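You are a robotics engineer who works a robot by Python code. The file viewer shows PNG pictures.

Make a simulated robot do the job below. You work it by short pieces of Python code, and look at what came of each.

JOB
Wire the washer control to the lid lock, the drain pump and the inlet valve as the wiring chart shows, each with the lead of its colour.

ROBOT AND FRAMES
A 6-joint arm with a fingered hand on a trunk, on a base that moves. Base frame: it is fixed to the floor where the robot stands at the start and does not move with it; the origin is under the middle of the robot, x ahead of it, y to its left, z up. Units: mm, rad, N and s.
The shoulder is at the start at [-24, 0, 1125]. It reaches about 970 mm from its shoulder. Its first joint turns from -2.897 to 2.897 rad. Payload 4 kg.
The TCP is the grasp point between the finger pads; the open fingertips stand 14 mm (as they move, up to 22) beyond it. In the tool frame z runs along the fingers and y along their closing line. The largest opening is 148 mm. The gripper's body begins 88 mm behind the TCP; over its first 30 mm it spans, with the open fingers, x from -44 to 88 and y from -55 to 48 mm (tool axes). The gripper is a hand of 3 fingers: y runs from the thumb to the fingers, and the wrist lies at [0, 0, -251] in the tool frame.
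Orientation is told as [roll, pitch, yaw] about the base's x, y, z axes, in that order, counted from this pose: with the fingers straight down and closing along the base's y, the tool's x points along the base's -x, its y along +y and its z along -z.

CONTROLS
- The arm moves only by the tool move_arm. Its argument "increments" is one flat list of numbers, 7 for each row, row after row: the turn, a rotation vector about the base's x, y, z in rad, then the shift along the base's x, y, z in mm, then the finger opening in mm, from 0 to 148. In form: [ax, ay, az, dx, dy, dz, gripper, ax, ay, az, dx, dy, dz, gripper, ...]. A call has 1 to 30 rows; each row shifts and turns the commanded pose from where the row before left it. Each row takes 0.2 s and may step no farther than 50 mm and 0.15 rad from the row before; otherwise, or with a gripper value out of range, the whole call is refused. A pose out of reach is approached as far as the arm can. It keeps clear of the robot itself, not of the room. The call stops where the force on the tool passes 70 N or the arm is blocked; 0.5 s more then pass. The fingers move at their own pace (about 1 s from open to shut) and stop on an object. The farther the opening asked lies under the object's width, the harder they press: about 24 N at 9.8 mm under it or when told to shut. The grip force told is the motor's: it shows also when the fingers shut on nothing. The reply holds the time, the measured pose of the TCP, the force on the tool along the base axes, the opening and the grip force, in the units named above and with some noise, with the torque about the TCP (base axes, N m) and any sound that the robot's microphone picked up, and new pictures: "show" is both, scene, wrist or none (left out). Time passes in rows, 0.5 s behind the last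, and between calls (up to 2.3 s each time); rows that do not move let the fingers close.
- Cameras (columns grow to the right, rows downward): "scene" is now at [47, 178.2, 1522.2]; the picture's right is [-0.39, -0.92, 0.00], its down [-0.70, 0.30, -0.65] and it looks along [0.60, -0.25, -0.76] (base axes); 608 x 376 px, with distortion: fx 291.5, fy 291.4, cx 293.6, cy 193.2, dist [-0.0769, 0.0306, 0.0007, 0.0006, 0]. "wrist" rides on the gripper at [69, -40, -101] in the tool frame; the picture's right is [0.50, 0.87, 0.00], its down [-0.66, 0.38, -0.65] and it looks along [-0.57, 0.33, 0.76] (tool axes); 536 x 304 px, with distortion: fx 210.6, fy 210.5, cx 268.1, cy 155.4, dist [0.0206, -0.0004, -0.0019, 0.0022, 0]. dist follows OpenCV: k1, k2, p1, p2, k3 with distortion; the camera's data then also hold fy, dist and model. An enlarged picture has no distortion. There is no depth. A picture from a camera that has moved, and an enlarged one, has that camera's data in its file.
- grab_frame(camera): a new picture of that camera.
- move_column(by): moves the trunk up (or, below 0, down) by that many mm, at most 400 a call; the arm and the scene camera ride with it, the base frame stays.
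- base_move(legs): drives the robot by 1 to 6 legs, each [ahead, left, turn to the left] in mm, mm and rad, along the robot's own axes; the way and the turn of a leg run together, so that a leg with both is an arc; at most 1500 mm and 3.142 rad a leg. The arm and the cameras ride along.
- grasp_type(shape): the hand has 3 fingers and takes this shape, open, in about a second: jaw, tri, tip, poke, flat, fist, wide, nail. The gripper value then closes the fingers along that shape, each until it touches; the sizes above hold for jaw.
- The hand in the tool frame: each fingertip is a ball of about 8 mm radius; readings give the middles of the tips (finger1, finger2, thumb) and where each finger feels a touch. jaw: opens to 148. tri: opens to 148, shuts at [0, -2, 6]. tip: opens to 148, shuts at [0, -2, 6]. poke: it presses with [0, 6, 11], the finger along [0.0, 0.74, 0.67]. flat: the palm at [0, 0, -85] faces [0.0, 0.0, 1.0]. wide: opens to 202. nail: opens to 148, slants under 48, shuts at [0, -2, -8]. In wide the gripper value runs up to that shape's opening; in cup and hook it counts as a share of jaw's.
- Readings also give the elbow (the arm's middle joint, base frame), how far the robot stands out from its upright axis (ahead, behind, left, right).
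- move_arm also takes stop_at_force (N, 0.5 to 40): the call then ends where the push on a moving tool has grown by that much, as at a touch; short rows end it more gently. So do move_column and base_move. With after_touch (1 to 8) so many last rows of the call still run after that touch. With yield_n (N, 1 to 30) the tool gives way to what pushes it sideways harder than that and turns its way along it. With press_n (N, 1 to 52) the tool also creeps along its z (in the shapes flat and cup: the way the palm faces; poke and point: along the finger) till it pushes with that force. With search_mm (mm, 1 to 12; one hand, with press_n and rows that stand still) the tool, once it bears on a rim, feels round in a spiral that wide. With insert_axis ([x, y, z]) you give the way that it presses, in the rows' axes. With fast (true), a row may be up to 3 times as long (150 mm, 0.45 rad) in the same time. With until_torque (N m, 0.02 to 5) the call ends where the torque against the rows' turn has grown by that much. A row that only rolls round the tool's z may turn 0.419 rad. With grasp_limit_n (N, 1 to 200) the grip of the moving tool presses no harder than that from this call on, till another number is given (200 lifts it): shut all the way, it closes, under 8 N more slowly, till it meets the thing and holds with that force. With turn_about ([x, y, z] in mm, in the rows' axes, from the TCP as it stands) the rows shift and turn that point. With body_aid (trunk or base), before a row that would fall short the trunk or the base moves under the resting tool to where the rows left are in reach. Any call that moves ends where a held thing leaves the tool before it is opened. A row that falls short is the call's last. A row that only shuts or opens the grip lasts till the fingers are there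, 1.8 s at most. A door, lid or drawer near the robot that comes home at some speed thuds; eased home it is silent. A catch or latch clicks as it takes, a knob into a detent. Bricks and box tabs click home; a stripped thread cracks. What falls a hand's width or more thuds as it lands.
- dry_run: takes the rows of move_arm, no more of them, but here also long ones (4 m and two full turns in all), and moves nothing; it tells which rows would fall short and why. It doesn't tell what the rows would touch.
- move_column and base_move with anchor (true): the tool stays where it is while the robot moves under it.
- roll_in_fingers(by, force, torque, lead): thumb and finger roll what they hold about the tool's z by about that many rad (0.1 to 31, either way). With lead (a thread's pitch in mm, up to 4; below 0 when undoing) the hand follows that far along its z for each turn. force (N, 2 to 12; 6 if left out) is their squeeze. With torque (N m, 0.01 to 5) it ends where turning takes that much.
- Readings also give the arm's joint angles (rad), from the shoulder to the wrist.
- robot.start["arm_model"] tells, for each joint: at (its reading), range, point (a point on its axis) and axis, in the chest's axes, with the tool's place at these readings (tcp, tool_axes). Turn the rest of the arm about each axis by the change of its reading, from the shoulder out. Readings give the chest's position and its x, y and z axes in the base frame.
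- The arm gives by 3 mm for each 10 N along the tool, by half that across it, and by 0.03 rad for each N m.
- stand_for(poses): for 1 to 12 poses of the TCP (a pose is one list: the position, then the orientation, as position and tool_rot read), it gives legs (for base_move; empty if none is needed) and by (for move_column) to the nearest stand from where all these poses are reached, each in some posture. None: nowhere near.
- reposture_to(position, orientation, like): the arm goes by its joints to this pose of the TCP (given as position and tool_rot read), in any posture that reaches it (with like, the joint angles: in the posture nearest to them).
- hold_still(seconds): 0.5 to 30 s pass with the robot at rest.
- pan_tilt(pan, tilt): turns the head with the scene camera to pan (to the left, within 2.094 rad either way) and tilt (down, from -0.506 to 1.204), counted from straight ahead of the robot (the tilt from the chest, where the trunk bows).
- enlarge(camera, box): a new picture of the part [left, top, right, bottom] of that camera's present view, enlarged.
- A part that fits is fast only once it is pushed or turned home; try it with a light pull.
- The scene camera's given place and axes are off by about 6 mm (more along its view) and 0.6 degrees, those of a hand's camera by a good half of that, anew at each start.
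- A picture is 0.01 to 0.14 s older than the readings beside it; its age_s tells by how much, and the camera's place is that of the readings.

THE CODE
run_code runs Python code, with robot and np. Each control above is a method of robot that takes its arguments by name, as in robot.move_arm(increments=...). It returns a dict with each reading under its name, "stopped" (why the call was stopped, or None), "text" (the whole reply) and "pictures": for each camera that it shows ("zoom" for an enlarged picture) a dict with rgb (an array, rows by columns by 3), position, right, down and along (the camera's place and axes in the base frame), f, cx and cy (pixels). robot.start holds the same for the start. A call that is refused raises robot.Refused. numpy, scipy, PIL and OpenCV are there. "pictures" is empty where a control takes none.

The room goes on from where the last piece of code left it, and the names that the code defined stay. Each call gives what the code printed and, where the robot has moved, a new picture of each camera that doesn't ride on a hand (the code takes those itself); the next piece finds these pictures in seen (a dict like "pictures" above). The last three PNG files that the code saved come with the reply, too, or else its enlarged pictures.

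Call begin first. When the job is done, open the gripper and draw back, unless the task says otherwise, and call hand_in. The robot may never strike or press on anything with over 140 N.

Request:
begin()

```text
The code runs in /workdir/runs/start0.
t: 0.0
position: [329.9, -106.4, 1182.9]
tool_rot: [0.001, -0.001, -0.001]
wrist_force: [0.1, 0.7, 0.2]
ft_torque: [-0.01, 0.0, -0.01]
finger_gap: 148.3
gripper_force: 0.1
shape: jaw
fingertips: [[71.0, 40.8, 6.3], [-71.3, 41.6, 5.7], [0.5, -81.8, 6.0]]
joint angles: [0.333, -0.154, 0.0, 1.904, 0.045, 1.265, -1.915]
elbow: [6.9, 4.0, 1503.9]
trunk travel left (down, up): [-275.0, 42.0]
robot x, y, heading: [0.6, 2.3, -0.002]
stands out: [411.0, 278.0, 356.0, 260.0]
chest position: [-54.2, -0.2, 1130.2]
chest axes: [[0.9912, 0.0, -0.1322], [0.0, 1.0, 0.0], [0.1322, 0.0, 0.9912]]
head pan, tilt: [-0.401, 0.866]
at 0 s; pictures: scene
```

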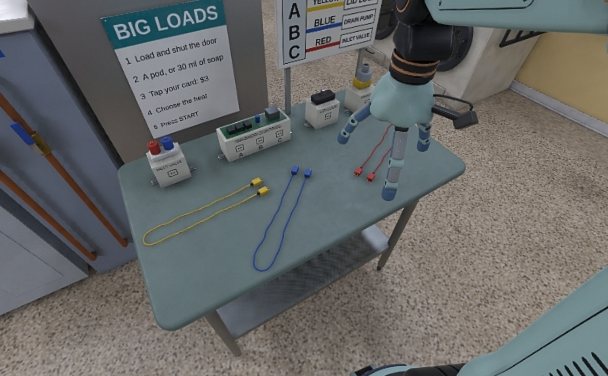

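```python
import json
from PIL import Image
print({k:(v if k not in('pictures','text') else None) for k,v in robot.start.items()})
def save(r,name,cam=None):
    p=r['pictures']
    cam=cam or list(p.keys())[0]
    Image.fromarray(p[cam]['rgb']).save(name)
    return p[cam]
z1=save(robot.enlarge(camera='scene',box=[200,80,320,170]),'a.png')
z2=save(robot.enlarge(camera='scene',box=[230,140,330,215]),'b.png')
z3=save(robot.enlarge(camera='scene',box=[270,0,400,130]),'c.png')
print({k:v for k,v in z1.items() if k!='rgb'}, z1['rgb'].shape)
```

```text
{'stopped': None, 'text': None, 't': 0.0, 'position': [329.9, -106.4, 1182.9], 'tool_rot': [0.001, -0.001, -0.001], 'wrist_force': [0.1, 0.7, 0.2], 'ft_torque': [-0.01, 0.0, -0.01], 'finger_gap': 148.3, 'gripper_force': 0.1, 'shape': 'jaw', 'fingertips': [[71.0, 40.8, 6.3], [-71.3, 41.6, 5.7], [0.5, -81.8, 6.0]], 'joint angles': [0.333, -0.154, 0.0, 1.904, 0.045, 1.265, -1.915], 'elbow': [6.9, 4.0, 1503.9], 'trunk travel left (down, up)': [-275.0, 42.0], 'robot x, y, heading': [0.6, 2.3, -0.002], 'stands out': [411.0, 278.0, 356.0, 260.0], 'chest position': [-54.2, -0.2, 1130.2], 'chest axes': [[0.9912, 0.0, -0.1322], [0.0, 1.0, 0.0], [0.1322, 0.0, 0.9912]], 'head pan, tilt': [-0.401, 0.866], 'pictures': None, 'arm_model': {'at': [0.33249, -0.15341, 0.0, 1.90346, 0.04538, 1.26624, -1.91428], 'range': [[-2.86234, 2.86234], [-1.46608, 2.05949], [0.0, 0.0], [0.03491, 2.56563], [-2.86234, 2.86234], [-2.00713, 2.00713], [-3.00197, 3.00197]], 'point': [[30.0, 0.0, -167.5], [30.0, 0.0, 0.0], [13.8, 5.6, 111.0], [11.4, 6.4, 375.8], [120.7, -31.3, 393.5], [339.3, -106.8, 351.6], [348.5, -106.8, 282.2]], 'axis': [[0.0, 0.0, -1.0], [0.3264, 0.9452, 0.0], [0.0, 0.0, 0.0], [0.3264, 0.9452, 0.0], [0.9301, -0.3212, -0.1783], [0.3337, 0.9416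, 0.0447], [0.1324, 0.0001, -0.9912]], 'slides': [False, False, False, False, False, False, False], 'tcp': [372.5, -106.8, 103.1], 'tool_axes': [[-0.9912, 0.0, -0.1324], [0.0, 1.0, 0.0001], [0.1324, 0.0001, -0.9912]]}}
{'position': array([  47. ,  178.2, 1522.2]), 'right': array([-0.3911, -0.9204,  0.    ]), 'down': array([-0.7013,  0.298 , -0.6476]), 'along': array([ 0.5961, -0.2533, -0.7619]), 'f': 1193.0, 'cx': 444.6, 'cy': 472.5, 'age_s': 0.084} (378, 608, 3)
at 0 s; pictures: a.png, b.png, c.png
```

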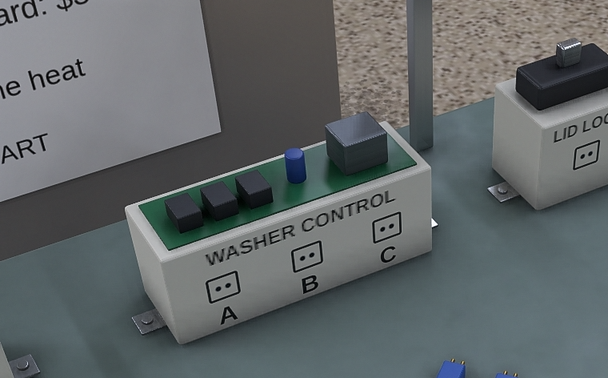

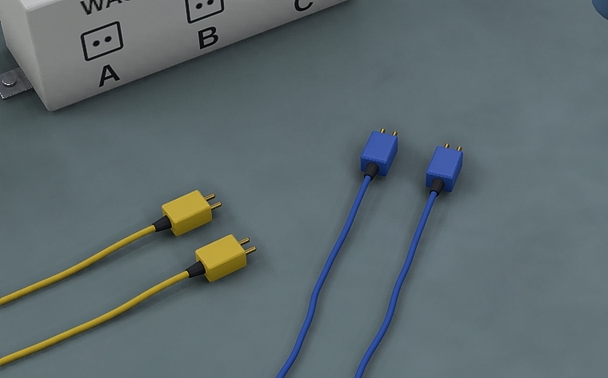

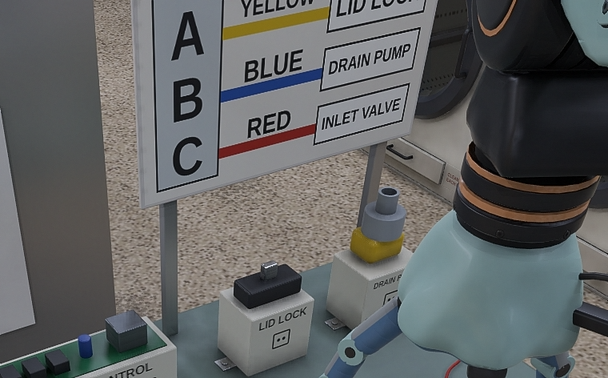

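```python
S0=seen if 'seen' in globals() else None
print(S0 and {k:{a:b for a,b in v.items() if a!='rgb'} for k,v in S0.items()})
print({k:{a:b for a,b in v.items() if a!='rgb'} for k,v in robot.start['pictures'].items()})
w=save(robot.grab_frame(camera='wrist'),'a.png'); print({k:v for k,v in w.items() if k!='rgb'})
r=robot.pan_tilt(pan=-0.4,tilt=0.5)
save(r,'b.png')
save(robot.enlarge(camera='scene',box=[240,20,440,200]),'c.png')
print(r['text'])
```

```text
{'scene': {'position': array([  47. ,  178.2, 1522.2]), 'right': array([-0.3911, -0.9204,  0.    ]), 'down': array([-0.7013,  0.298 , -0.6476]), 'along': array([ 0.5961, -0.2533, -0.7619]), 'f': 291.5, 'cx': 293.6, 'cy': 193.2, 'fy': 291.4, 'dist': array([-0.0769,  0.0306,  0.0007,  0.0006,  0.    ]), 'model': 'radial', 'age_s': 0.084}}
{'scene': {'position': array([  47. ,  178.2, 1522.2]), 'right': array([-0.3911, -0.9204,  0.    ]), 'down': array([-0.7013,  0.298 , -0.6476]), 'along': array([ 0.5961, -0.2533, -0.7619]), 'f': 291.5, 'cx': 293.6, 'cy': 193.2, 'fy': 291.4, 'dist': array([-0.0769,  0.0306,  0.0007,  0.0006,  0.    ]), 'model': 'radial', 'age_s': 0.084}, 'wrist': {'position': array([ 260.3, -145.3, 1283.5]), 'right': array([-5.001e-01,  8.659e-01, -3.000e-04]), 'down': array([0.6554, 0.3788, 0.6534]), 'along': array([ 0.5659,  0.3266, -0.757 ]), 'f': 210.6, 'cx': 268.1, 'cy': 155.4, 'fy': 210.5, 'dist': array([ 0.0206, -0.0004, -0.0019,  0.0022,  0.    ]), 'model': 'radial', 'age_s': 0.077}}
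{'position': array([ 260.3, -145.3, 1283.5]), 'right': array([-5.001e-01,  8.659e-01, -3.000e-04]), 'down': array([0.6554, 0.3788, 0.6534]), 'along': array([ 0.5659,  0.3266, -0.757 ]), 'f': 210.6, 'cx': 268.1, 'cy': 155.4, 'fy': 210.5, 'dist': array([ 0.0206, -0.0004, -0.0019,  0.0022,  0.    ]), 'model': 'radial', 'age_s': 0.077}
t: 1.2
position: [329.9, -106.4, 1182.9]
tool_rot: [0.001, -0.001, -0.001]
wrist_force: [0.0, -0.3, -0.4]
ft_torque: [0.0, -0.02, -0.01]
finger_gap: 148.3
gripper_force: 0.0
shape: jaw
fingertips: [[71.0, 40.8, 6.3], [-71.3, 41.6, 5.7], [0.5, -81.8, 6.0]]
joint angles: [0.333, -0.154, 0.0, 1.904, 0.045, 1.267, -1.915]
elbow: [6.9, 4.0, 1503.9]
trunk travel left (down, up): [-275.0, 42.0]
robot x, y, heading: [0.6, 2.3, -0.002]
stands out: [411.0, 278.0, 363.0, 260.0]
chest position: [-54.2, -0.2, 1130.2]
chest axes: [[0.9912, 0.0, -0.1322], [0.0, 1.0, 0.0], [0.1322, 0.0, 0.9912]]
head pan, tilt: [-0.398, 0.501]
at 1 s; pictures: scene, a.png, b.png, c.png
```

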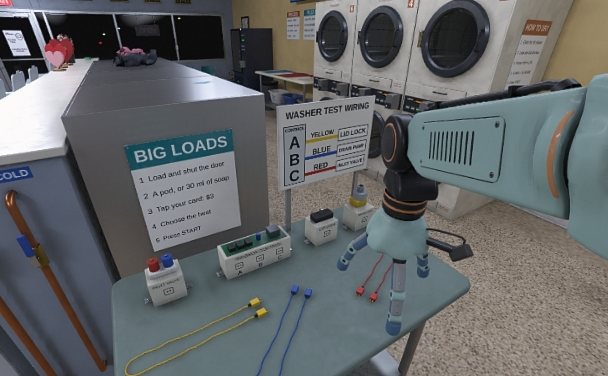

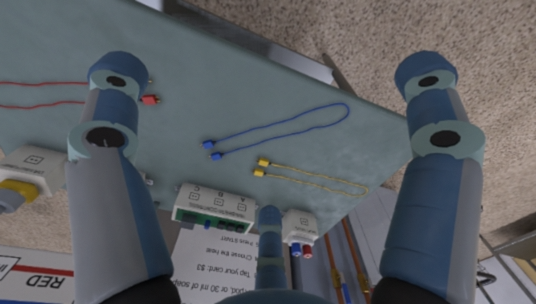

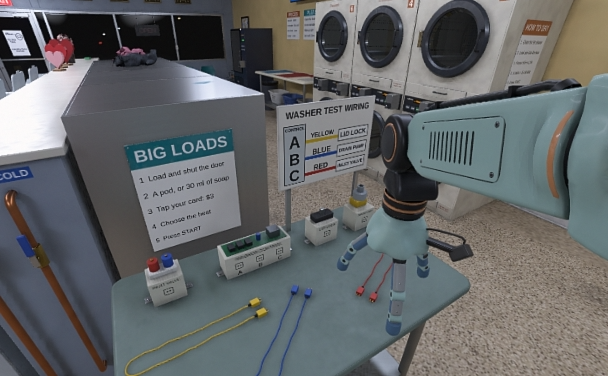

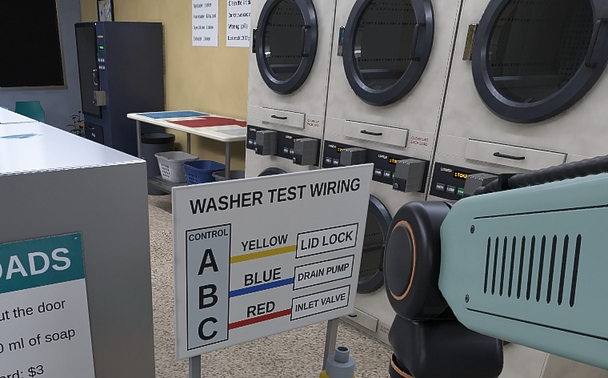

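```python
import cv2
from scipy.spatial.transform import Rotation as Rot
np.set_printoptions(precision=3,suppress=True,linewidth=160)
def camR(c):
    R=np.array([c['right'],c['down'],c['along']],float).T
    u,s,vt=np.linalg.svd(R); return u@vt
def camK(c): return np.array([[c['f'],0,c['cx']],[0,c.get('fy',c['f']),c['cy']],[0,0,1.]])
def ray(c,uv):
    p=cv2.undistortPoints(np.array([[uv]],float),camK(c),np.array(c.get('dist',np.zeros(5)),float))[0,0]
    d=camR(c)@np.array([p[0],p[1],1.]); return np.array(c['position'],float),d/np.linalg.norm(d)
def proj(c,P):
    P=np.atleast_2d(np.array(P,float)); Q=(P-c['position'])@camR(c)
    uv,_=cv2.projectPoints(Q,np.zeros(3),np.zeros(3),camK(c),np.array(c.get('dist',np.zeros(5)),float))
    return uv[:,0]
def onz(c,uv,z):
    o,d=ray(c,uv); return o+d*(z-o[2])/d[2]
def onplane(c,uv,p,n):
    o,d=ray(c,uv); return o+d*((np.array(p)-o)@n)/(d@n)
def tri(obs):
    A=np.zeros((3,3));b=np.zeros(3);rs=[]
    for c,uv in obs:
        o,d=ray(c,uv);M=np.eye(3)-np.outer(d,d);A+=M;b+=M@o;rs.append((o,M))
    P=np.linalg.solve(A,b); return P,[round(float(np.linalg.norm(M@(P-o))),2) for o,M in rs]
R0=np.diag([-1.,1,-1])
def toolR(rpy): return Rot.from_euler('xyz',rpy).as_matrix()@R0
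def rpy_of(R): return Rot.from_matrix(R@R0.T).as_euler('xyz')
def zoom(cam,box,name=None):
    c=robot.enlarge(camera=cam,box=[int(round(b)) for b in box])['pictures']['zoom']
    if name: Image.fromarray(c['rgb']).save(name)
    return c
r=robot.pan_tilt(pan=-0.3,tilt=0.95)
sc=r['pictures']['scene']
zw=zoom('wrist',[160,120,330,260],'a.png')
zs=zoom('scene',[130,50,370,200],'b.png')
```

```text
at 3 s; pictures: scene, a.png, b.png
```

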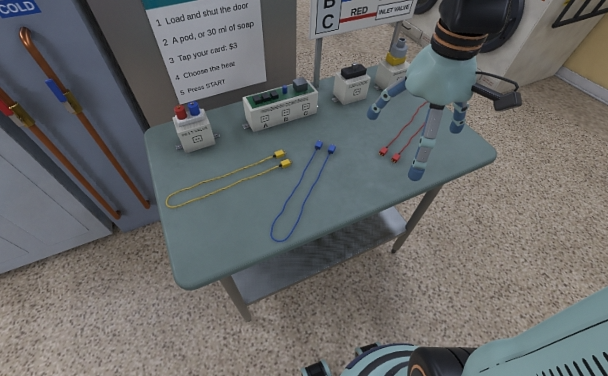

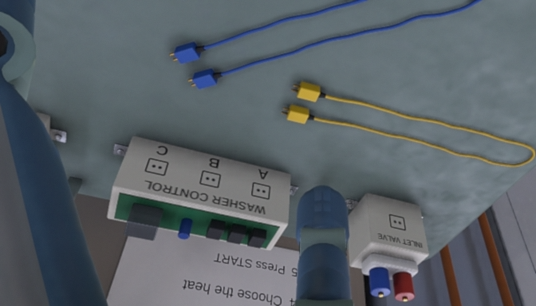

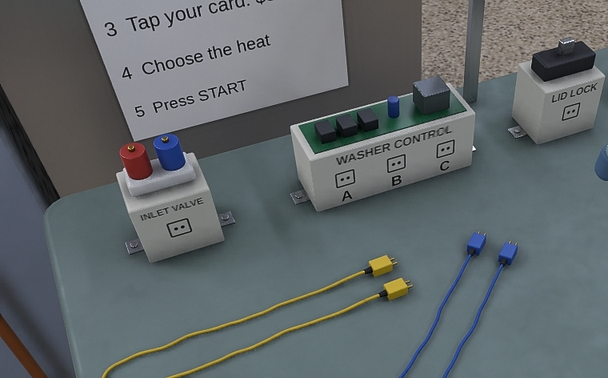

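```python
pts={'A':((345.5,178.5),(261,191)),'B':((396.5,163.5),(210.5,178.5)),'C':((445.5,149),(156.5,167)),'valve':((179,228),(397,222)),
'y1':((382,265),(297,114)),'y2':((397.5,289),(308,92)),'b1':((476.5,242),(204,79)),'b2':((508,253),(187,54)),
'boxFL':((318,210),(291,173)),'boxFR':((470,166),(133,137))}
for k,(a,b) in pts.items(): print(k,*tri([(zs,a),(zw,b)]))
for uv in [(145,135),(175,285),(497,155),(390,70)]: print(uv,onz(sc,uv,850))
```

```text
A [775.015  56.913 898.878] [3.18, 3.18]
B [783.233 -15.357 899.459] [3.45, 3.45]
C [791.372 -87.108 901.598] [2.64, 2.64]
valve [752.11  276.997 892.583] [3.83, 3.83]
y1 [646.272  44.354 862.281] [2.19, 2.19]
y2 [602.838  37.04  863.193] [0.91, 0.91]
b1 [647.168 -82.333 864.734] [2.0, 2.0]
b2 [ 616.927 -113.292  866.95 ] [0.49, 0.49]
boxFL [770.296  99.168 856.938] [5.2, 5.2]
boxFR [ 799.079 -128.114  859.341] [1.02, 1.02]
(145, 135) [883.178 452.745 850.   ]
(175, 285) [333.276 387.53  850.   ]
(497, 155) [ 454.366 -625.338  850.   ]
(390, 70) [ 989.267 -526.076  850.   ]
at 3 s; pictures: none, as the robot has not moved
```

```python
for sh in ['jaw','tri','tip','nail']:
    robot.grasp_type(shape=sh)
    for g in [100,60,40,30,20,10,0]:
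        r=robot.move_arm(increments=[0,0,0,0,0,0,g]*2)
        print(sh,g,r['finger_gap'],r['fingertips'],r['gripper_force'])
        if g==20 and sh!='tri': save(robot.grab_frame(camera='wrist'),f'{sh}.png')
print(r['text'])
```

```text
jaw 100 100.0 [[49.0, 28.9, 5.9], [-50.5, 29.1, 6.3], [0.0, -58.0, 6.1]] 0.1
jaw 60 59.0 [[31.7, 18.4, 6.1], [-32.4, 17.7, 6.8], [0.4, -37.9, 5.8]] 0.1
jaw 40 38.7 [[25.1, 14.3, 5.4], [-25.3, 13.6, 6.2], [0.6, -27.9, 5.5]] 0.0
jaw 30 28.3 [[19.2, 11.2, 5.7], [-20.1, 10.5, 6.4], [-0.9, -23.3, 6.3]] 0.1
jaw 20 19.2 [[15.1, 9.0, 6.5], [-14.9, 8.9, 5.9], [-0.1, -18.0, 5.8]] 0.0
jaw 10 10.6 [[8.1, 3.7, 4.8], [-8.0, 3.9, 3.6], [0.1, -9.8, 4.3]] 0.0
jaw 0 0.0 [[5.0, 4.6, 4.8], [-4.9, 3.8, 4.2], [0.7, -4.7, 4.7]] 23.9
tri 100 97.9 [[49.8, 29.3, 6.2], [-50.0, 28.7, 5.7], [-0.3, -58.1, 6.3]] 0.0
tri 60 58.6 [[32.4, 18.4, 6.0], [-32.4, 19.5, 6.2], [0.3, -37.4, 6.1]] 0.1
tri 40 39.8 [[24.8, 13.7, 5.5], [-23.2, 12.8, 6.5], [-0.5, -27.7, 5.7]] 0.0
tri 30 29.6 [[19.8, 11.4, 5.4], [-18.5, 10.9, 6.6], [0.9, -23.1, 6.1]] 0.0
tri 20 18.8 [[14.0, 8.5, 5.0], [-13.2, 7.2, 5.0], [-0.9, -16.1, 4.7]] 0.0
tri 10 8.5 [[8.6, 5.1, 5.2], [-8.9, 5.1, 4.7], [-0.2, -12.0, 5.9]] 0.1
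tri 0 0.2 [[5.4, 3.4, 4.6], [-4.7, 3.9, 5.9], [0.0, -5.1, 4.9]] 24.2
tip 100 99.4 [[50.1, 28.7, 5.4], [-50.3, 28.8, 6.1], [-0.6, -59.3, 6.7]] 0.0
tip 60 60.8 [[32.0, 18.9, 6.3], [-32.0, 19.3, 5.5], [-0.3, -37.7, 4.7]] 0.1
tip 40 39.5 [[22.2, 12.9, 5.5], [-23.4, 13.0, 5.3], [-0.1, -27.4, 5.4]] 0.1
tip 30 30.3 [[19.2, 10.6, 4.7], [-19.2, 11.0, 4.9], [0.5, -21.6, 6.7]] 0.0
tip 20 18.9 [[16.2, 9.6, 6.1], [-16.1, 9.1, 5.8], [0.2, -17.2, 6.4]] 0.1
tip 10 10.5 [[10.7, 6.3, 4.4], [-9.5, 6.1, 5.3], [0.6, -11.5, 6.0]] 0.0
tip 0 0.4 [[4.8, 2.8, 4.9], [-5.1, 3.3, 4.5], [-0.2, -5.3, 5.3]] 24.0
nail 100 98.1 [[48.0, 28.8, 5.7], [-49.2, 29.7, 6.2], [-0.4, -57.5, 5.9]] 0.0
nail 60 58.4 [[31.8, 17.8, -0.9], [-32.1, 17.7, -0.7], [0.4, -38.4, -0.3]] 0.0
nail 40 39.2 [[23.4, 12.6, -8.5], [-22.6, 13.8, -8.1], [-0.7, -27.7, -8.9]] 0.1
nail 30 27.9 [[17.7, 10.9, -8.1], [-17.6, 11.1, -8.6], [0.1, -23.1, -8.1]] 0.0
nail 20 18.6 [[14.0, 9.4, -8.6], [-15.5, 9.2, -7.3], [-0.2, -18.0, -8.8]] 0.0
nail 10 9.0 [[9.8, 4.6, -9.4], [-10.0, 5.2, -9.5], [0.4, -12.7, -9.3]] 0.1
nail 0 0.1 [[6.0, 4.4, -9.1], [-5.8, 2.0, -9.0], [-0.3, -5.0, -8.7]] 23.6
t: 41.7
position: [329.9, -106.4, 1182.9]
tool_rot: [0.001, -0.001, -0.001]
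wrist_force: [-0.1, 0.1, 0.2]
mean force: [0.25, 0.07, -0.04]
ft_torque: [-0.03, 0.01, -0.03]
finger_gap: 0.1
gripper_force: 23.6
shape: nail
fingertips: [[6.0, 4.4, -9.1], [-5.8, 2.0, -9.0], [-0.3, -5.0, -8.7]]
joint angles: [0.332, -0.154, 0.0, 1.904, 0.045, 1.267, -1.915]
elbow: [6.9, 4.0, 1503.9]
joints allow a turn about the tool's z of: [4.887, -1.047]
trunk travel left (down, up): [-275.0, 42.0]
robot x, y, heading: [0.6, 2.3, -0.002]
stands out: [387.0, 278.0, 351.0, 260.0]
chest position: [-54.2, -0.2, 1130.2]
chest axes: [[0.9912, 0.0, -0.1322], [0.0, 1.0, 0.0], [0.1322, 0.0, 0.9912]]
head pan, tilt: [-0.3, 0.948]
at 42 s; pictures: scene, jaw.png, tip.png, nail.png
```

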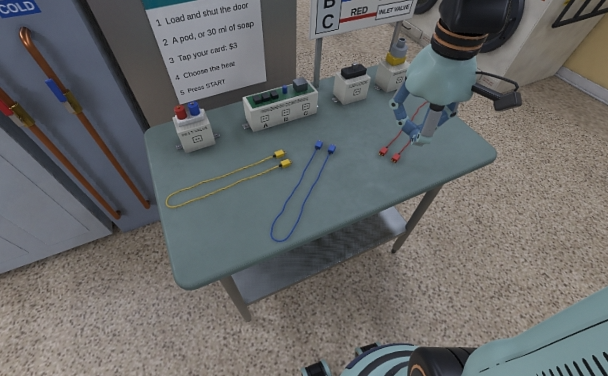

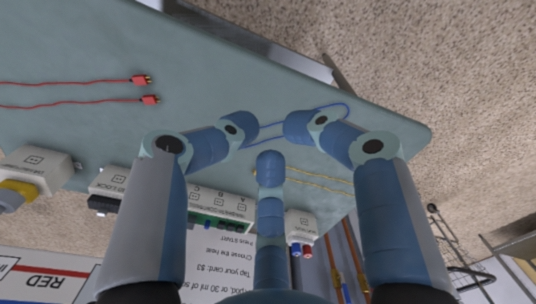

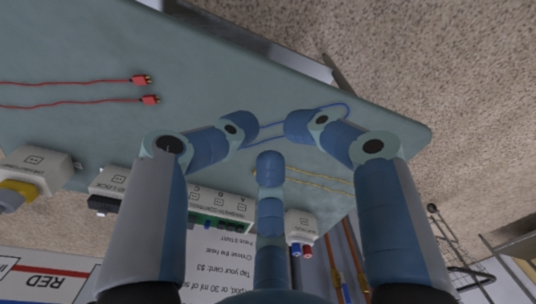

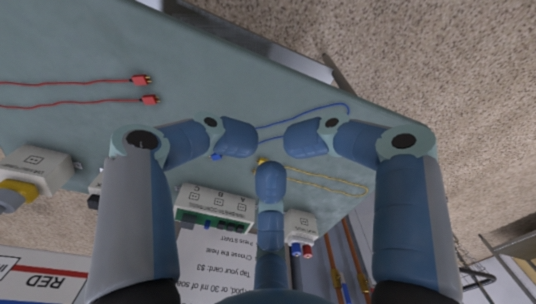

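```python
ST={'g':148}
def upd(r):
    ST['r']=r; ST['p']=np.array(r['position'],float); ST['R']=toolR(r['tool_rot']); return r
def brief(r):
    print('t',r['t'],'pos',r['position'],'rot',r['tool_rot'],'F',r.get('mean force',r['wrist_force']),'T',r['ft_torque'],'gap',r['finger_gap'],r['gripper_force'],'stop',r['stopped'])
def rows_to(p,R,g,p0=None,R_0=None,step=35,astep=0.1):
    p0=ST['p'] if p0 is None else p0; R_0=ST['R'] if R_0 is None else R_0
    d=np.array(p,float)-p0; rv=Rot.from_matrix(R@R_0.T).as_rotvec()
    n=int(max(1,np.ceil(np.linalg.norm(d)/step),np.ceil(np.linalg.norm(rv)/astep)))
    return [list(rv/n)+list(d/n)+[g] for _ in range(n)]
def flat(rows): return [float(x) for r in rows for x in r]
def run(rows,quiet=False,**kw):
    for i in range(0,len(rows),30):
        r=upd(robot.move_arm(increments=flat(rows[i:i+30]),**kw))
        ST['g']=rows[min(i+29,len(rows)-1)][6]
        if r['stopped']: break
    if not quiet: brief(r)
    return r
def goto(p=None,R=None,g=None,step=35,astep=0.1,quiet=False,**kw):
    p=ST['p'] if p is None else p; R=ST['R'] if R is None else R; g=ST['g'] if g is None else g
    return run(rows_to(p,R,g,step=step,astep=astep),quiet=quiet,**kw)
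def dry(p,R):
    r=robot.dry_run(increments=flat(rows_to(p,R,ST['g'],step=100,astep=0.4))); print(r['text']); return r
upd(robot.grasp_type(shape='jaw'))
dry([600,-20,970],toolR([0,0,-1.46]))
dry([760,57,900],toolR([0,0,-1.46]))
for ps in ([[735,277,900,0,0,-1.46]],[[760,57,900,0,0,-1.46],[600,37,865,0,0,-3.0]],[[810,-430,900,0,0,-1.46]]):
    print(robot.stand_for(poses=ps)['text'])
```

```text
every row is in reach
fingertips at the last pose, as now bent (base frame): [[631.0, 53.0, 963.0], [645.0, -85.0, 963.0], [519.0, -29.0, 963.0]]
would fall short: row 6 (row 6: the arm is stretched; short by 78.0 mm and 0.209 rad; no clear posture reaches the last pose from here; it does with the base 200.0 mm ahead and 0.0 to the left; it does with the tool turned by [0.052, -0.524, 0.0] rad about the base axes; with body_aid the robot looks for a place from which the rows are in reach)
fingertips at the last pose, as now bent (base frame): [[791.0, 130.0, 892.0], [806.0, -9.0, 893.0], [678.0, 47.0, 893.0]]
legs: [[225.0, 75.0, 0.0]]
by: 0.0
legs: [[225.0, 0.0, 0.0]]
by: 0.0
legs: [[300.0, -225.0, 0.0]]
by: 0.0
at 43 s; pictures: scene
```

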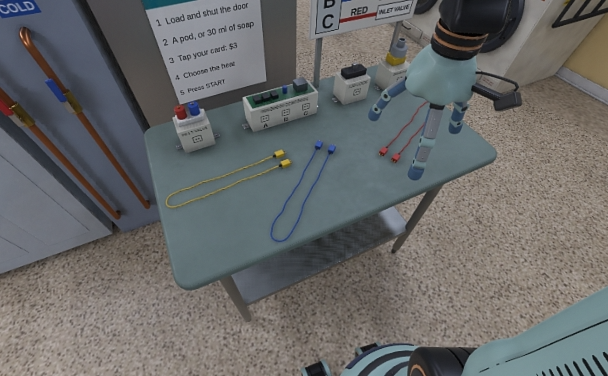

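```python
goto([450,-60,1150],toolR([0,0,-1.46]))
r=goto([600,-30,960],toolR([0,0,-1.46]),show='wrist')
w1=save(r,'a.png')
print(r['text'])
print(proj(w1,[[646,44,862],[603,37,863],[647,-82,864],[617,-113,866]]))
r=robot.pan_tilt(pan=-0.2,tilt=1.2)
```

```text
t 46.2 pos [449.5, -60.4, 1148.8] rot [-0.003, 0.0, -1.458] F [-0.9, 0.5, 0.1] T [0.0, 0.01, 0.0] gap 146.8 0.1 stop None
t 48.1 pos [599.4, -30.2, 960.1] rot [-0.007, -0.001, -1.457] F [0.4, -0.2, -1.1] T [-0.01, 0.0, -0.02] gap 146.8 0.1 stop None
t: 48.1
position: [599.4, -30.2, 960.1]
tool_rot: [-0.007, -0.001, -1.457]
wrist_force: [0.4, -0.2, -1.1]
ft_torque: [-0.01, 0.0, -0.02]
finger_gap: 146.8
gripper_force: 0.1
shape: jaw
fingertips: [[70.5, 40.9, 5.8], [-70.9, 40.5, 6.3], [0.1, -81.5, 6.5]]
joint angles: [0.051, 0.717, 0.0, 1.225, 0.007, 1.075, -0.168]
elbow: [282.4, -15.8, 1344.0]
joints allow a turn about the tool's z of: [3.142, -2.793]
trunk travel left (down, up): [-275.0, 42.0]
robot x, y, heading: [0.6, 2.3, -0.002]
stands out: [661.0, 278.0, 351.0, 260.0]
chest position: [-54.2, -0.2, 1130.2]
chest axes: [[0.9912, 0.0, -0.1321], [0.0, 1.0, 0.0], [0.1321, 0.0, 0.9912]]
head pan, tilt: [-0.3, 0.948]
[[364.14   44.068]
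 [322.629  16.368]
 [274.157 141.654]
 [238.146 147.301]]
at 49 s; pictures: scene, a.png
```

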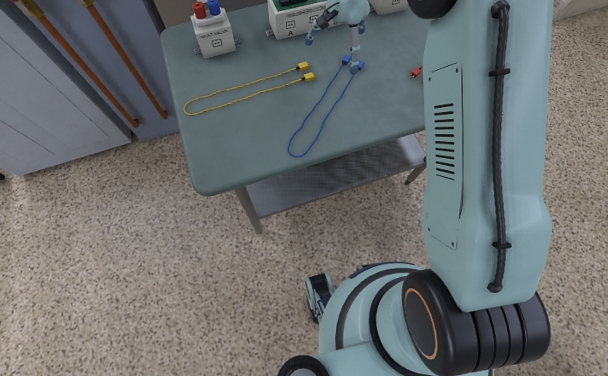

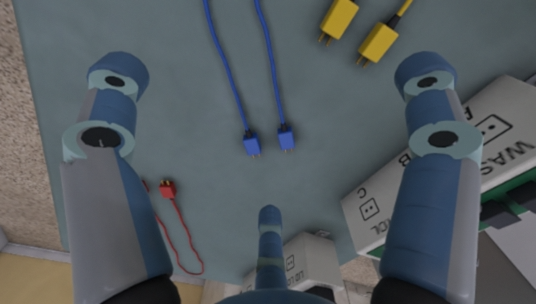

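```python
zy1=zoom('wrist',[305,0,425,75],'a.png')
zb1=zoom('wrist',[225,110,315,165],'b.png')
zs1=zoom('scene',[280,45,380,105],'c.png')
```

```text
at 49 s; pictures: a.png, b.png, c.png
```

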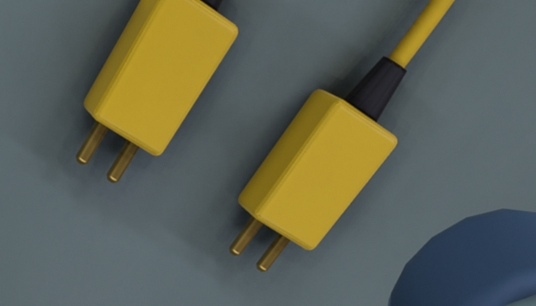

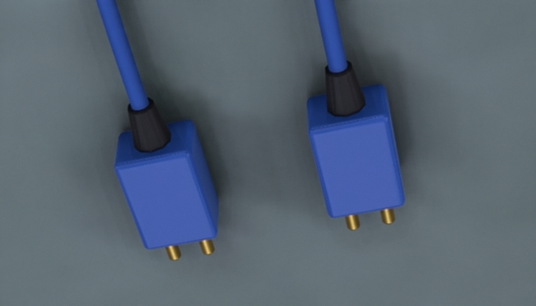

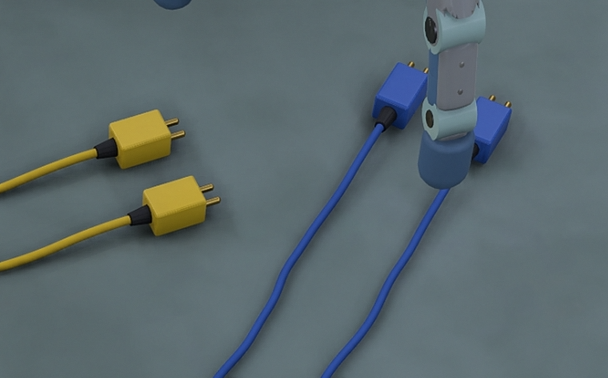

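```python
def zoom_at(cam,c,P,hw,name=None):
    uv=proj(c,P)[0]; H,W=c['rgb'].shape[:2]; hh=hw*H/W
    u=np.clip(uv[0],hw,W-hw); v=np.clip(uv[1],hh,H-hh)
    return zoom(cam,[u-hw,v-hh,u+hw,v+hh],name)
def wpic(name=None):
    c=robot.grab_frame(camera='wrist')['pictures']['wrist']
    if name: Image.fromarray(c['rgb']).save(name)
    return c
def spic(name=None):
    c=robot.grab_frame(camera='scene')['pictures']['scene']
    if name: Image.fromarray(c['rgb']).save(name)
    return c
goto([610,70,935],toolR([0,0,-1.46]))
w2=wpic(); zy2=zoom_at('wrist',w2,[625,38,862],70,'a.png')
goto([620,50,935],toolR([0,0,-2.9]))
w3=wpic('c.png'); zy3=zoom_at('wrist',w3,[625,38,862],70,'b.png')
```

```text
t 50.6 pos [611.1, 68.7, 934.5] rot [0.004, 0.002, -1.467] F [-0.4, -0.1, 0.3] T [-0.02, 0.0, -0.04] gap 146.8 0.1 stop None
t 54.1 pos [619.6, 51.3, 935.3] rot [0.0, 0.001, -2.901] F [0.2, 0.4, 0.1] T [0.04, -0.01, 0.02] gap 146.8 0.1 stop None
at 54 s; pictures: scene, a.png, c.png, b.png
```

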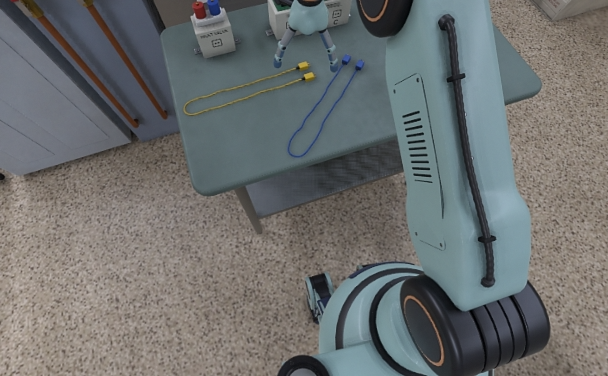

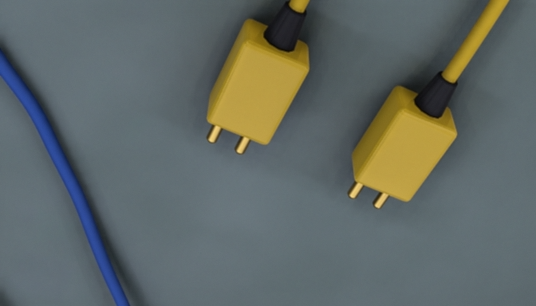

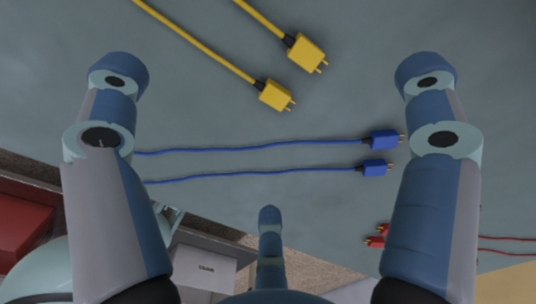

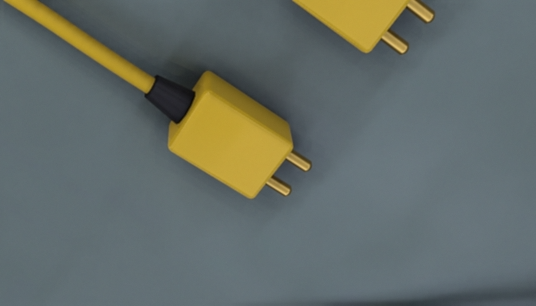

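```python
a=tri([(zy1,(82,160)),(zy2,(211,139)),(zy3,(288,191))]);b=tri([(zy1,(113,179)),(zy2,(239,151)),(zy3,(308,166))])
print(a,b,np.linalg.norm(a[0]-b[0]))
a=tri([(zy1,(235,251)),(zy2,(351,195)),(zy3,(404,49))]);b=tri([(zy1,(262,268)),(zy2,(377,205)),(zy3,(431,18))])
print(a,b,np.linalg.norm(a[0]-b[0]))
# top corners y2
c1=tri([(zy2,(268,146)),(zy3,(294,150))]); c2=tri([(zy2,(210,121)),(zy3,(252,200))]); c3=tri([(zy2,(246,40)),(zy3,(167,149))]); c4=tri([(zy2,(311,69)),(zy3,(205,91))])
for c in (c1,c2,c3,c4): print(c)
print(np.linalg.norm(c1[0]-c2[0]),np.linalg.norm(c2[0]-c3[0]),np.linalg.norm(c3[0]-c4[0]),np.linalg.norm(c4[0]-c1[0]))
print(tri([(zy2,(297,7)),(zy3,(150,86))]))
for k,c in (('a',zy2),('b',zy3)):
    Image.fromarray(c['rgb']).crop((130,0,400,230)).resize((1080,920),Image.BICUBIC).save(k+'.png')
```

```text
(array([616.735,  22.297, 846.505]), [0.81, 1.73, 2.05]) (array([625.031,  23.756, 846.664]), [0.79, 1.61, 1.87]) 8.424736466475863
(array([659.657,  30.008, 846.66 ]), [0.8, 1.62, 1.97]) (array([668.078,  31.364, 846.6  ]), [0.75, 1.76, 2.14]) 8.529380366076282
(array([627.513,  32.129, 852.28 ]), [2.07, 2.07])
(array([610.926,  29.48 , 851.953]), [2.03, 2.03])
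(array([605.926,  53.89 , 851.397]), [1.73, 1.73])
(array([623.019,  57.475, 852.552]), [1.65, 1.65])
16.800009251514236 24.922668823768664 17.50355361096307 25.743498861892167
(array([612.672,  65.771, 845.2  ]), [1.71, 1.71])
at 54 s; pictures: a.png, b.png
```

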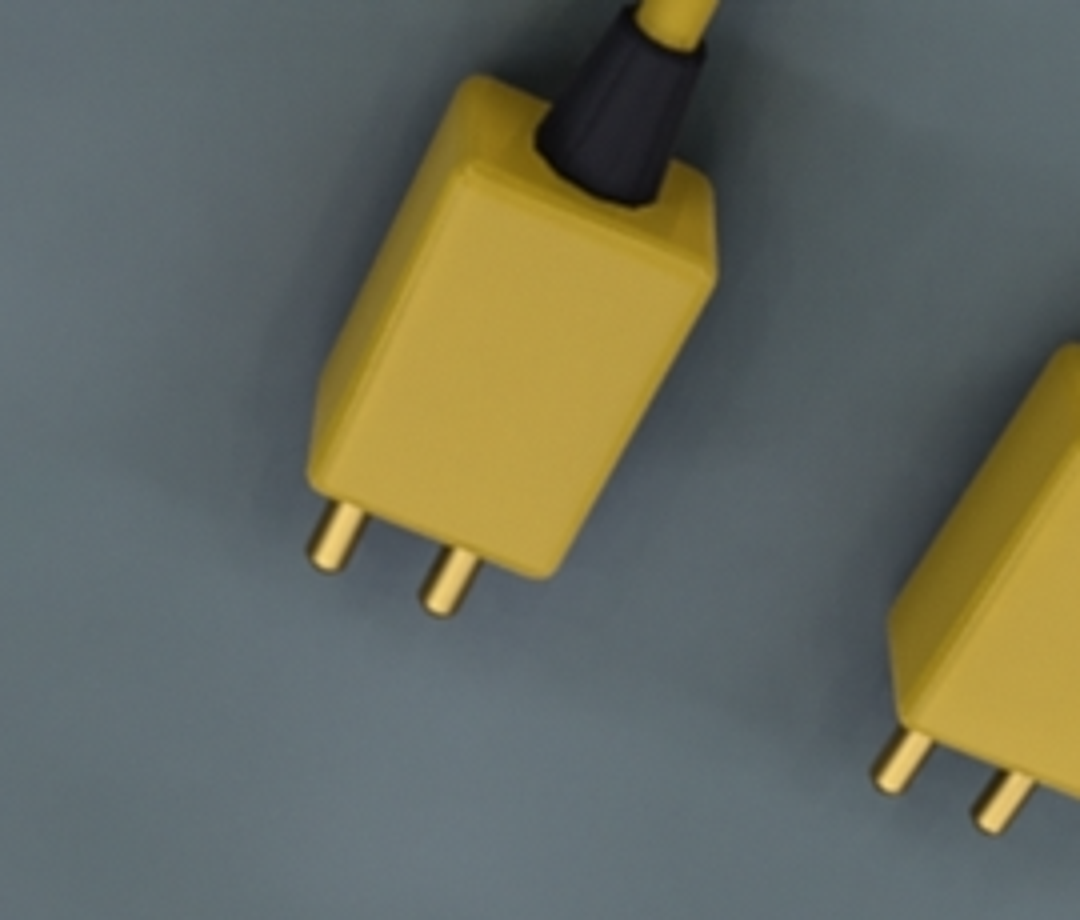

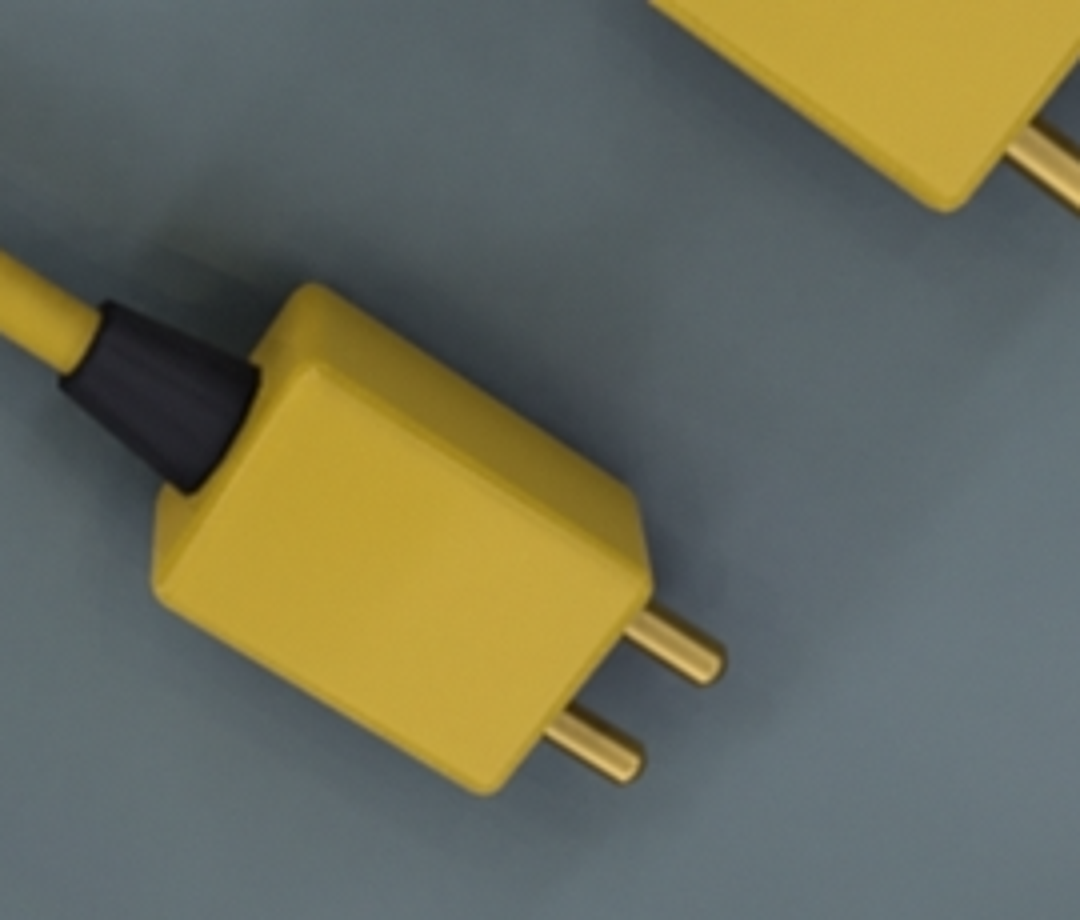

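```python
sc=seen['scene']
print('leg foot',onz(sc,(259,232),0))
for uv in [(197,192),(215,195),(300,167),(390,139),(530,98)]: print(uv,onz(sc,uv,840))
goto([560,0,1100],toolR([0,0,-1.9]))
goto([400,-150,1180],toolR([0,0,-1.46]))
r=goto([100,-430,1180],toolR([0,0,-1.46]))
print(r['text'])
r=robot.pan_tilt(pan=0,tilt=1.2)
```

```text
leg foot [421.023 304.215   0.   ]
(197, 192) [330.008 378.603 840.   ]
(215, 195) [313.229 335.672 840.   ]
(300, 167) [345.665 117.514 840.   ]
(390, 139) [ 379.472 -132.864  840.   ]
(530, 98) [ 434.626 -587.73   840.   ]
t 56.8 pos [560.0, 0.7, 1100.7] rot [0.006, -0.001, -1.896] F [1.1, -0.9, 0.2] T [0.03, 0.01, 0.0] gap 146.8 0.1 stop None
t 58.7 pos [399.1, -150.5, 1181.4] rot [0.002, 0.003, -1.46] F [0.2, -0.2, -0.6] T [0.02, 0.0, 0.03] gap 146.8 0.1 stop None
t 61.8 pos [97.8, -431.6, 1178.4] rot [-0.002, -0.003, -1.461] F [-0.1, -0.7, 0.4] T [-0.01, 0.0, -0.02] gap 146.8 0.0 stop None
t: 61.8
position: [97.8, -431.6, 1178.4]
tool_rot: [-0.002, -0.003, -1.461]
wrist_force: [-0.1, -0.7, 0.4]
ft_torque: [-0.01, 0.0, -0.02]
finger_gap: 146.8
gripper_force: 0.0
shape: jaw
fingertips: [[70.5, 40.9, 5.8], [-70.9, 40.5, 6.3], [0.1, -81.5, 6.5]]
joint angles: [1.382, 0.148, 0.0, 1.67, 0.133, 1.297, -1.527]
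elbow: [40.8, -91.7, 1483.0]
joints allow a turn about the tool's z of: [4.538, -1.396]
trunk travel left (down, up): [-275.0, 42.0]
robot x, y, heading: [0.6, 2.3, -0.002]
stands out: [260.0, 278.0, 343.0, 508.0]
chest position: [-54.1, -0.2, 1130.2]
chest axes: [[0.9912, 0.0, -0.1323], [0.0, 1.0, 0.0], [0.1323, 0.0, 0.9912]]
head pan, tilt: [-0.201, 1.201]
at 63 s; pictures: scene
```

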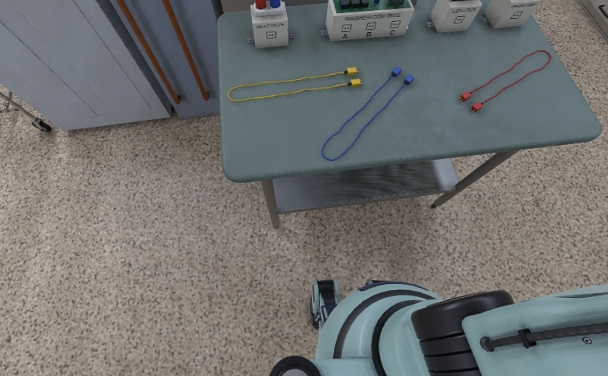

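```python
sc=seen['scene']
for z in (700,800,900,950): print(z,onz(sc,(395,282),z),onz(sc,(320,345),z))
print('wheel',onz(sc,(322,282),100))
for z in (200,250,300): print('shelf',z,onz(sc,(280,211),z),onz(sc,(452,188),z))
print('feet',onz(sc,(275,227),0),onz(sc,(434,207),0))
print('edge',onz(sc,(245,180),835),onz(sc,(400,162),835),onz(sc,(585,141),835))
r=upd(robot.move_column(by=-100)); print(r['text'])
```

```text
700 [ 86.544 -59.948 700.   ] [-64.216 144.584 700.   ]
800 [ 79.502 -26.149 800.   ] [-52.382 152.774 800.   ]
900 [ 72.46    7.649 900.   ] [-40.549 160.965 900.   ]
950 [ 68.939  24.548 950.   ] [-34.632 165.06  950.   ]
wheel [131.786  78.51  100.   ]
shelf 200 [445.115 273.402 200.   ] [ 561.788 -567.983  200.   ]
shelf 250 [429.144 270.961 250.   ] [ 541.325 -538.031  250.   ]
shelf 300 [413.174 268.52  300.   ] [ 520.863 -508.078  300.   ]
feet [420.323 308.185   0.   ] [ 530.468 -562.531    0.   ]
edge [323.221 331.062 835.   ] [374.11  -64.143 835.   ] [ 443.167 -595.261  835.   ]
t: 64.7
position: [100.6, -429.7, 1078.8]
tool_rot: [-0.004, -0.004, -1.461]
wrist_force: [-0.2, -0.5, -0.3]
ft_torque: [0.0, -0.02, 0.0]
finger_gap: 146.8
gripper_force: 0.1
shape: jaw
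fingertips: [[70.5, 40.9, 5.8], [-70.9, 40.5, 6.3], [0.1, -81.5, 6.5]]
joint angles: [1.388, 0.141, 0.0, 1.653, 0.188, 1.312, -1.543]
elbow: [47.7, -88.5, 1380.7]
trunk travel left (down, up): [-175.0, 142.0]
robot x, y, heading: [0.6, 2.3, -0.002]
stands out: [260.0, 313.0, 335.0, 508.0]
chest position: [-67.6, -0.3, 1030.1]
chest axes: [[0.9822, 0.0, -0.1877], [0.0, 1.0, 0.0], [0.1877, 0.0, 0.9822]]
head pan, tilt: [0.0, 1.201]
at 65 s; pictures: scene
```

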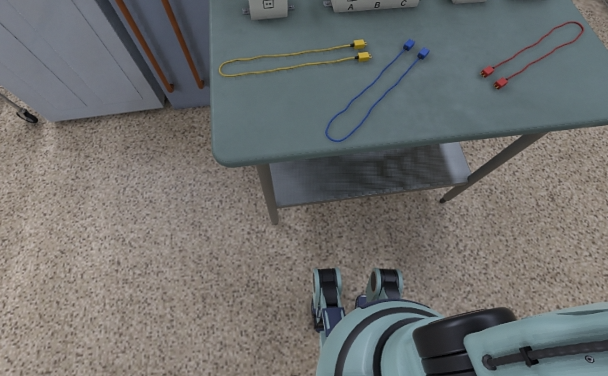

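```python
r=upd(robot.move_column(by=100))
goto([300,-300,1200],toolR([0,0,-1.46]))
r=goto([380,0,1230],toolR([0,0,-1.46]),g=20)
r=robot.pan_tilt(pan=-0.45,tilt=0.75); sc=r['pictures']['scene']; upd(r)
zf=zoom_at('scene',sc,ST['p']+[0,0,45],110,'a.png')
wf=wpic('b.png')
def totool(P): return (np.array(P)-ST['p'])@ST['R']
def fromtool(P): return np.array(P)@ST['R'].T+ST['p']
for uv in [(170,146),(231,128)]:
    print(totool(onplane(wf,uv,fromtool([10,0,0]),ST['R'][:,0])))
print(r['fingertips'])
```

```text
t 68.3 pos [302.6, -298.2, 1197.2] rot [-0.005, -0.005, -1.462] F [-0.1, -0.4, 0.1] T [0.0, 0.03, 0.0] gap 146.8 0.1 stop None
t 70.5 pos [376.0, 1.7, 1231.8] rot [0.001, 0.002, -1.459] F [-0.2, 0.0, 0.8] T [-0.01, 0.02, -0.02] gap 26.1 5.3 stop None
[ 10.    -46.678 -39.238]
[ 10.    -26.517 -12.231]
[[5.7, 1.9, -0.8], [-5.7, 1.6, -0.5], [0.4, -9.5, 0.9]]
at 72 s; pictures: scene, a.png, b.png
```

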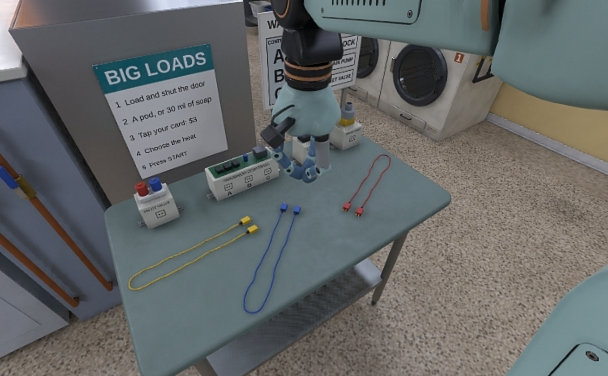

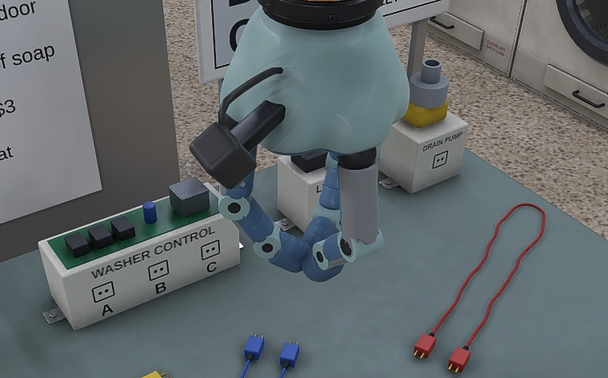

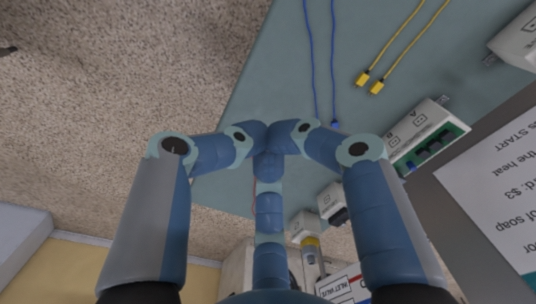

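```python
r=robot.hold_still(seconds=0.5); print(r['text'])
for g in (60,40,30,22):
    r=run([[0,0,0,0,0,0,g]]*2); print(r['fingertips'])
zf=zoom_at('scene',sc,ST['p']+[0,0,45],90,'a.png')
wf=wpic('b.png')
```

```text
t: 72.3
position: [376.7, 1.6, 1232.2]
tool_rot: [0.002, 0.007, -1.461]
wrist_force: [0.5, -0.4, 0.5]
mean force: [0.13, -0.01, -0.14]
ft_torque: [0.02, -0.01, 0.01]
finger_gap: 17.0
gripper_force: 0.0
shape: jaw
fingertips: [[13.7, 7.6, 6.2], [-13.9, 8.1, 5.8], [0.4, -17.2, 5.9]]
joint angles: [0.0, -0.093, 0.0, 1.682, 0.005, 1.415, -0.112]
elbow: [24.6, -3.3, 1496.3]
trunk travel left (down, up): [-275.0, 42.0]
robot x, y, heading: [0.6, 2.3, -0.002]
stands out: [426.0, 278.0, 360.0, 260.0]
chest position: [-54.0, 0.0, 1128.8]
chest axes: [[0.9911, 0.0, -0.1331], [0.0, 1.0, 0.0], [0.1331, 0.0, 0.9911]]
head pan, tilt: [-0.449, 0.75]
t 73.3 pos [376.7, 1.6, 1232.2] rot [0.002, 0.007, -1.461] F [0.03, 0.08, -0.07] T [-0.01, 0.02, 0.0] gap 59.0 0.1 stop None
[[33.3, 18.4, 6.4], [-33.0, 18.9, 6.0], [0.0, -38.5, 6.1]]
t 74.7 pos [376.7, 1.6, 1232.2] rot [0.002, 0.007, -1.461] F [0.04, 0.07, 0.14] T [0.02, -0.04, 0.04] gap 39.7 0.0 stop None
[[23.5, 14.1, 6.2], [-24.0, 13.9, 6.7], [0.2, -27.5, 5.5]]
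t 75.8 pos [376.7, 1.6, 1232.2] rot [0.002, 0.007, -1.461] F [-0.18, 0.13, -0.19] T [-0.01, 0.0, -0.02] gap 29.0 0.1 stop None
[[19.4, 10.2, 5.6], [-19.9, 10.9, 5.3], [-0.6, -22.8, 6.5]]
t 76.8 pos [376.7, 1.6, 1232.2] rot [0.002, 0.007, -1.461] F [0.1, 0.2, -0.02] T [0.01, 0.05, 0.01] gap 20.9 0.0 stop None
[[15.3, 8.4, 5.0], [-13.8, 9.2, 4.8], [0.4, -18.1, 6.3]]
at 77 s; pictures: scene, a.png, b.png
```

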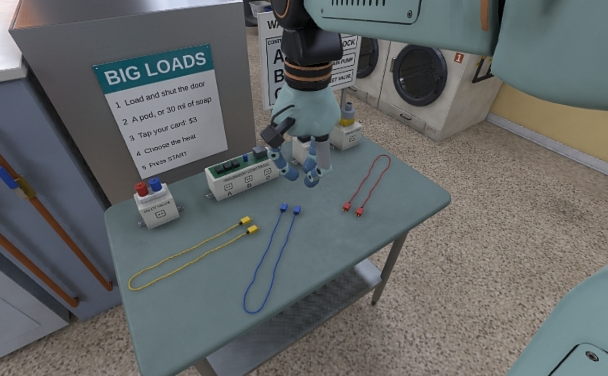

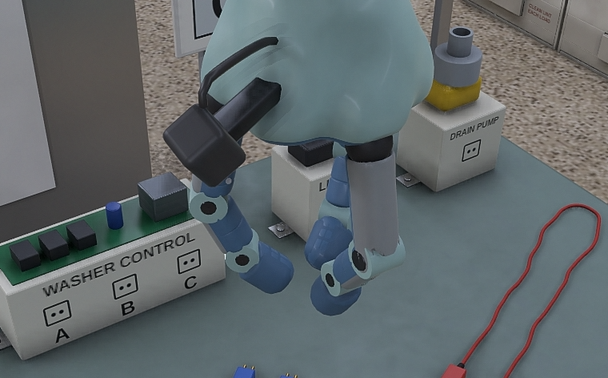

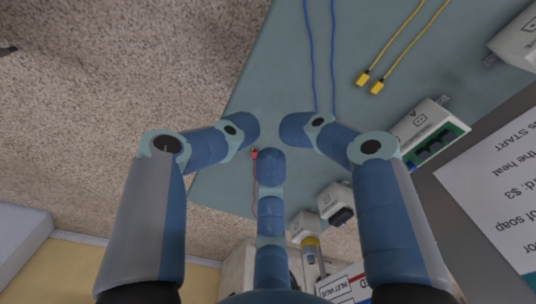

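```python
from scipy.optimize import least_squares
AM=robot.start['arm_model']
def fk(q,chest=None,links=False):
    r=ST['r']; cp,ca=(np.array(r['chest position']),np.array(r['chest axes']).T) if chest is None else chest
    T=np.eye(4);pts=[]
    for i in range(7):
        ax=np.array(AM['axis'][i]);pt=np.array(AM['point'][i])
        pts.append(ca@(T[:3,:3]@pt+T[:3,3])+cp)
        if np.linalg.norm(ax)<.5: continue
        Ri=Rot.from_rotvec(ax/np.linalg.norm(ax)*(q[i]-AM['at'][i])).as_matrix()
        Ti=np.eye(4);Ti[:3,:3]=Ri;Ti[:3,3]=pt-Ri@pt;T=T@Ti
    p=T[:3,:3]@AM['tcp']+T[:3,3];R=T[:3,:3]@np.array(AM['tool_axes']).T
    return (ca@p+cp,ca@R,pts) if links else (ca@p+cp,ca@R)
IDX=[0,1,3,4,5,6]
def ik(p,R,q0,chest=None):
    lo=np.array([AM['range'][i][0] for i in IDX]);hi=np.array([AM['range'][i][1] for i in IDX])
    def full(x): q=np.zeros(7);q[IDX]=x;return q
    def f(x):
        pp,RR=fk(full(x),chest); return np.r_[pp-p,300*Rot.from_matrix(RR@R.T).as_rotvec()]
    s=least_squares(f,np.clip(np.array(q0)[IDX],lo+1e-3,hi-1e-3),bounds=(lo,hi)); return full(s.x),np.linalg.norm(s.fun)
print(fk(ST['r']['joint angles'])[0],ST['p'])
E_TOP=np.array([np.sqrt(3)/2,.5,0]);E_S=np.array([-.5,np.sqrt(3)/2,0]);E_Z=np.array([0,0,1.])
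def leanR(az,t):
    f=np.array([np.cos(az),np.sin(az),0]);up=np.array([0,0,1.])
    z=np.sin(t)*f-np.cos(t)*up;top=np.cos(t)*f+np.sin(t)*up
    return np.c_[top,np.cross(z,top),z]@np.c_[E_TOP,E_S,E_Z].T
sc=spic()
th=0.128;Rz=Rot.from_euler('z',th).as_matrix()
base=Rz@[150,-200,0]
ch=(Rz@np.array([-54.2,-2.5,1130.2])+base,Rz@np.array(ST['r']['chest axes']).T)
T60=np.radians(60)
for n,p,az in [('A',[760,57,885],th),('C',[775,-87,885],th),('valve',[740,277,885],th),('lock',[800,-270,885],th),('pump',[810,-430,885],th),('y',[620,45,855],-1.4),('y1',[662,50,855],-1.4),('b',[650,-85,855],-0.6),('r',[590,-310,855],2.1)]:
    q,e=ik(np.array(p),leanR(az,T60),[0,.5,0,1.5,0,-.7,-1],ch);print(n,q,round(e,1))
```

```text
[ 377.215    1.143 1232.017] [ 376.7    1.6 1232.2]
A [-0.36   0.768  0.     1.965  0.469 -0.805  0.851] 0.0
C [-0.041  0.727  0.     2.079  0.05  -0.846  1.029] 0.0
valve [-0.718  0.967  0.     1.473  1.131 -0.737  0.363] 0.0
lock [ 0.373  0.768  0.     1.965 -0.485 -0.808  1.248] 0.0
pump [ 0.665  0.878  0.     1.695 -0.95  -0.778  1.541] 0.0
y [-0.655  1.12   0.     1.204  2.295 -1.56   0.522] 0.0
y1 [-0.616  1.205  0.     0.994  2.268 -1.619  0.408] 0.0
b [-0.46   0.805  0.     2.129  1.24  -1.072  0.929] 0.0
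r [ 0.632  1.147  0.     1.133 -2.627 -1.741  1.36 ] 0.0
at 77 s; pictures: none, as the robot has not moved
```

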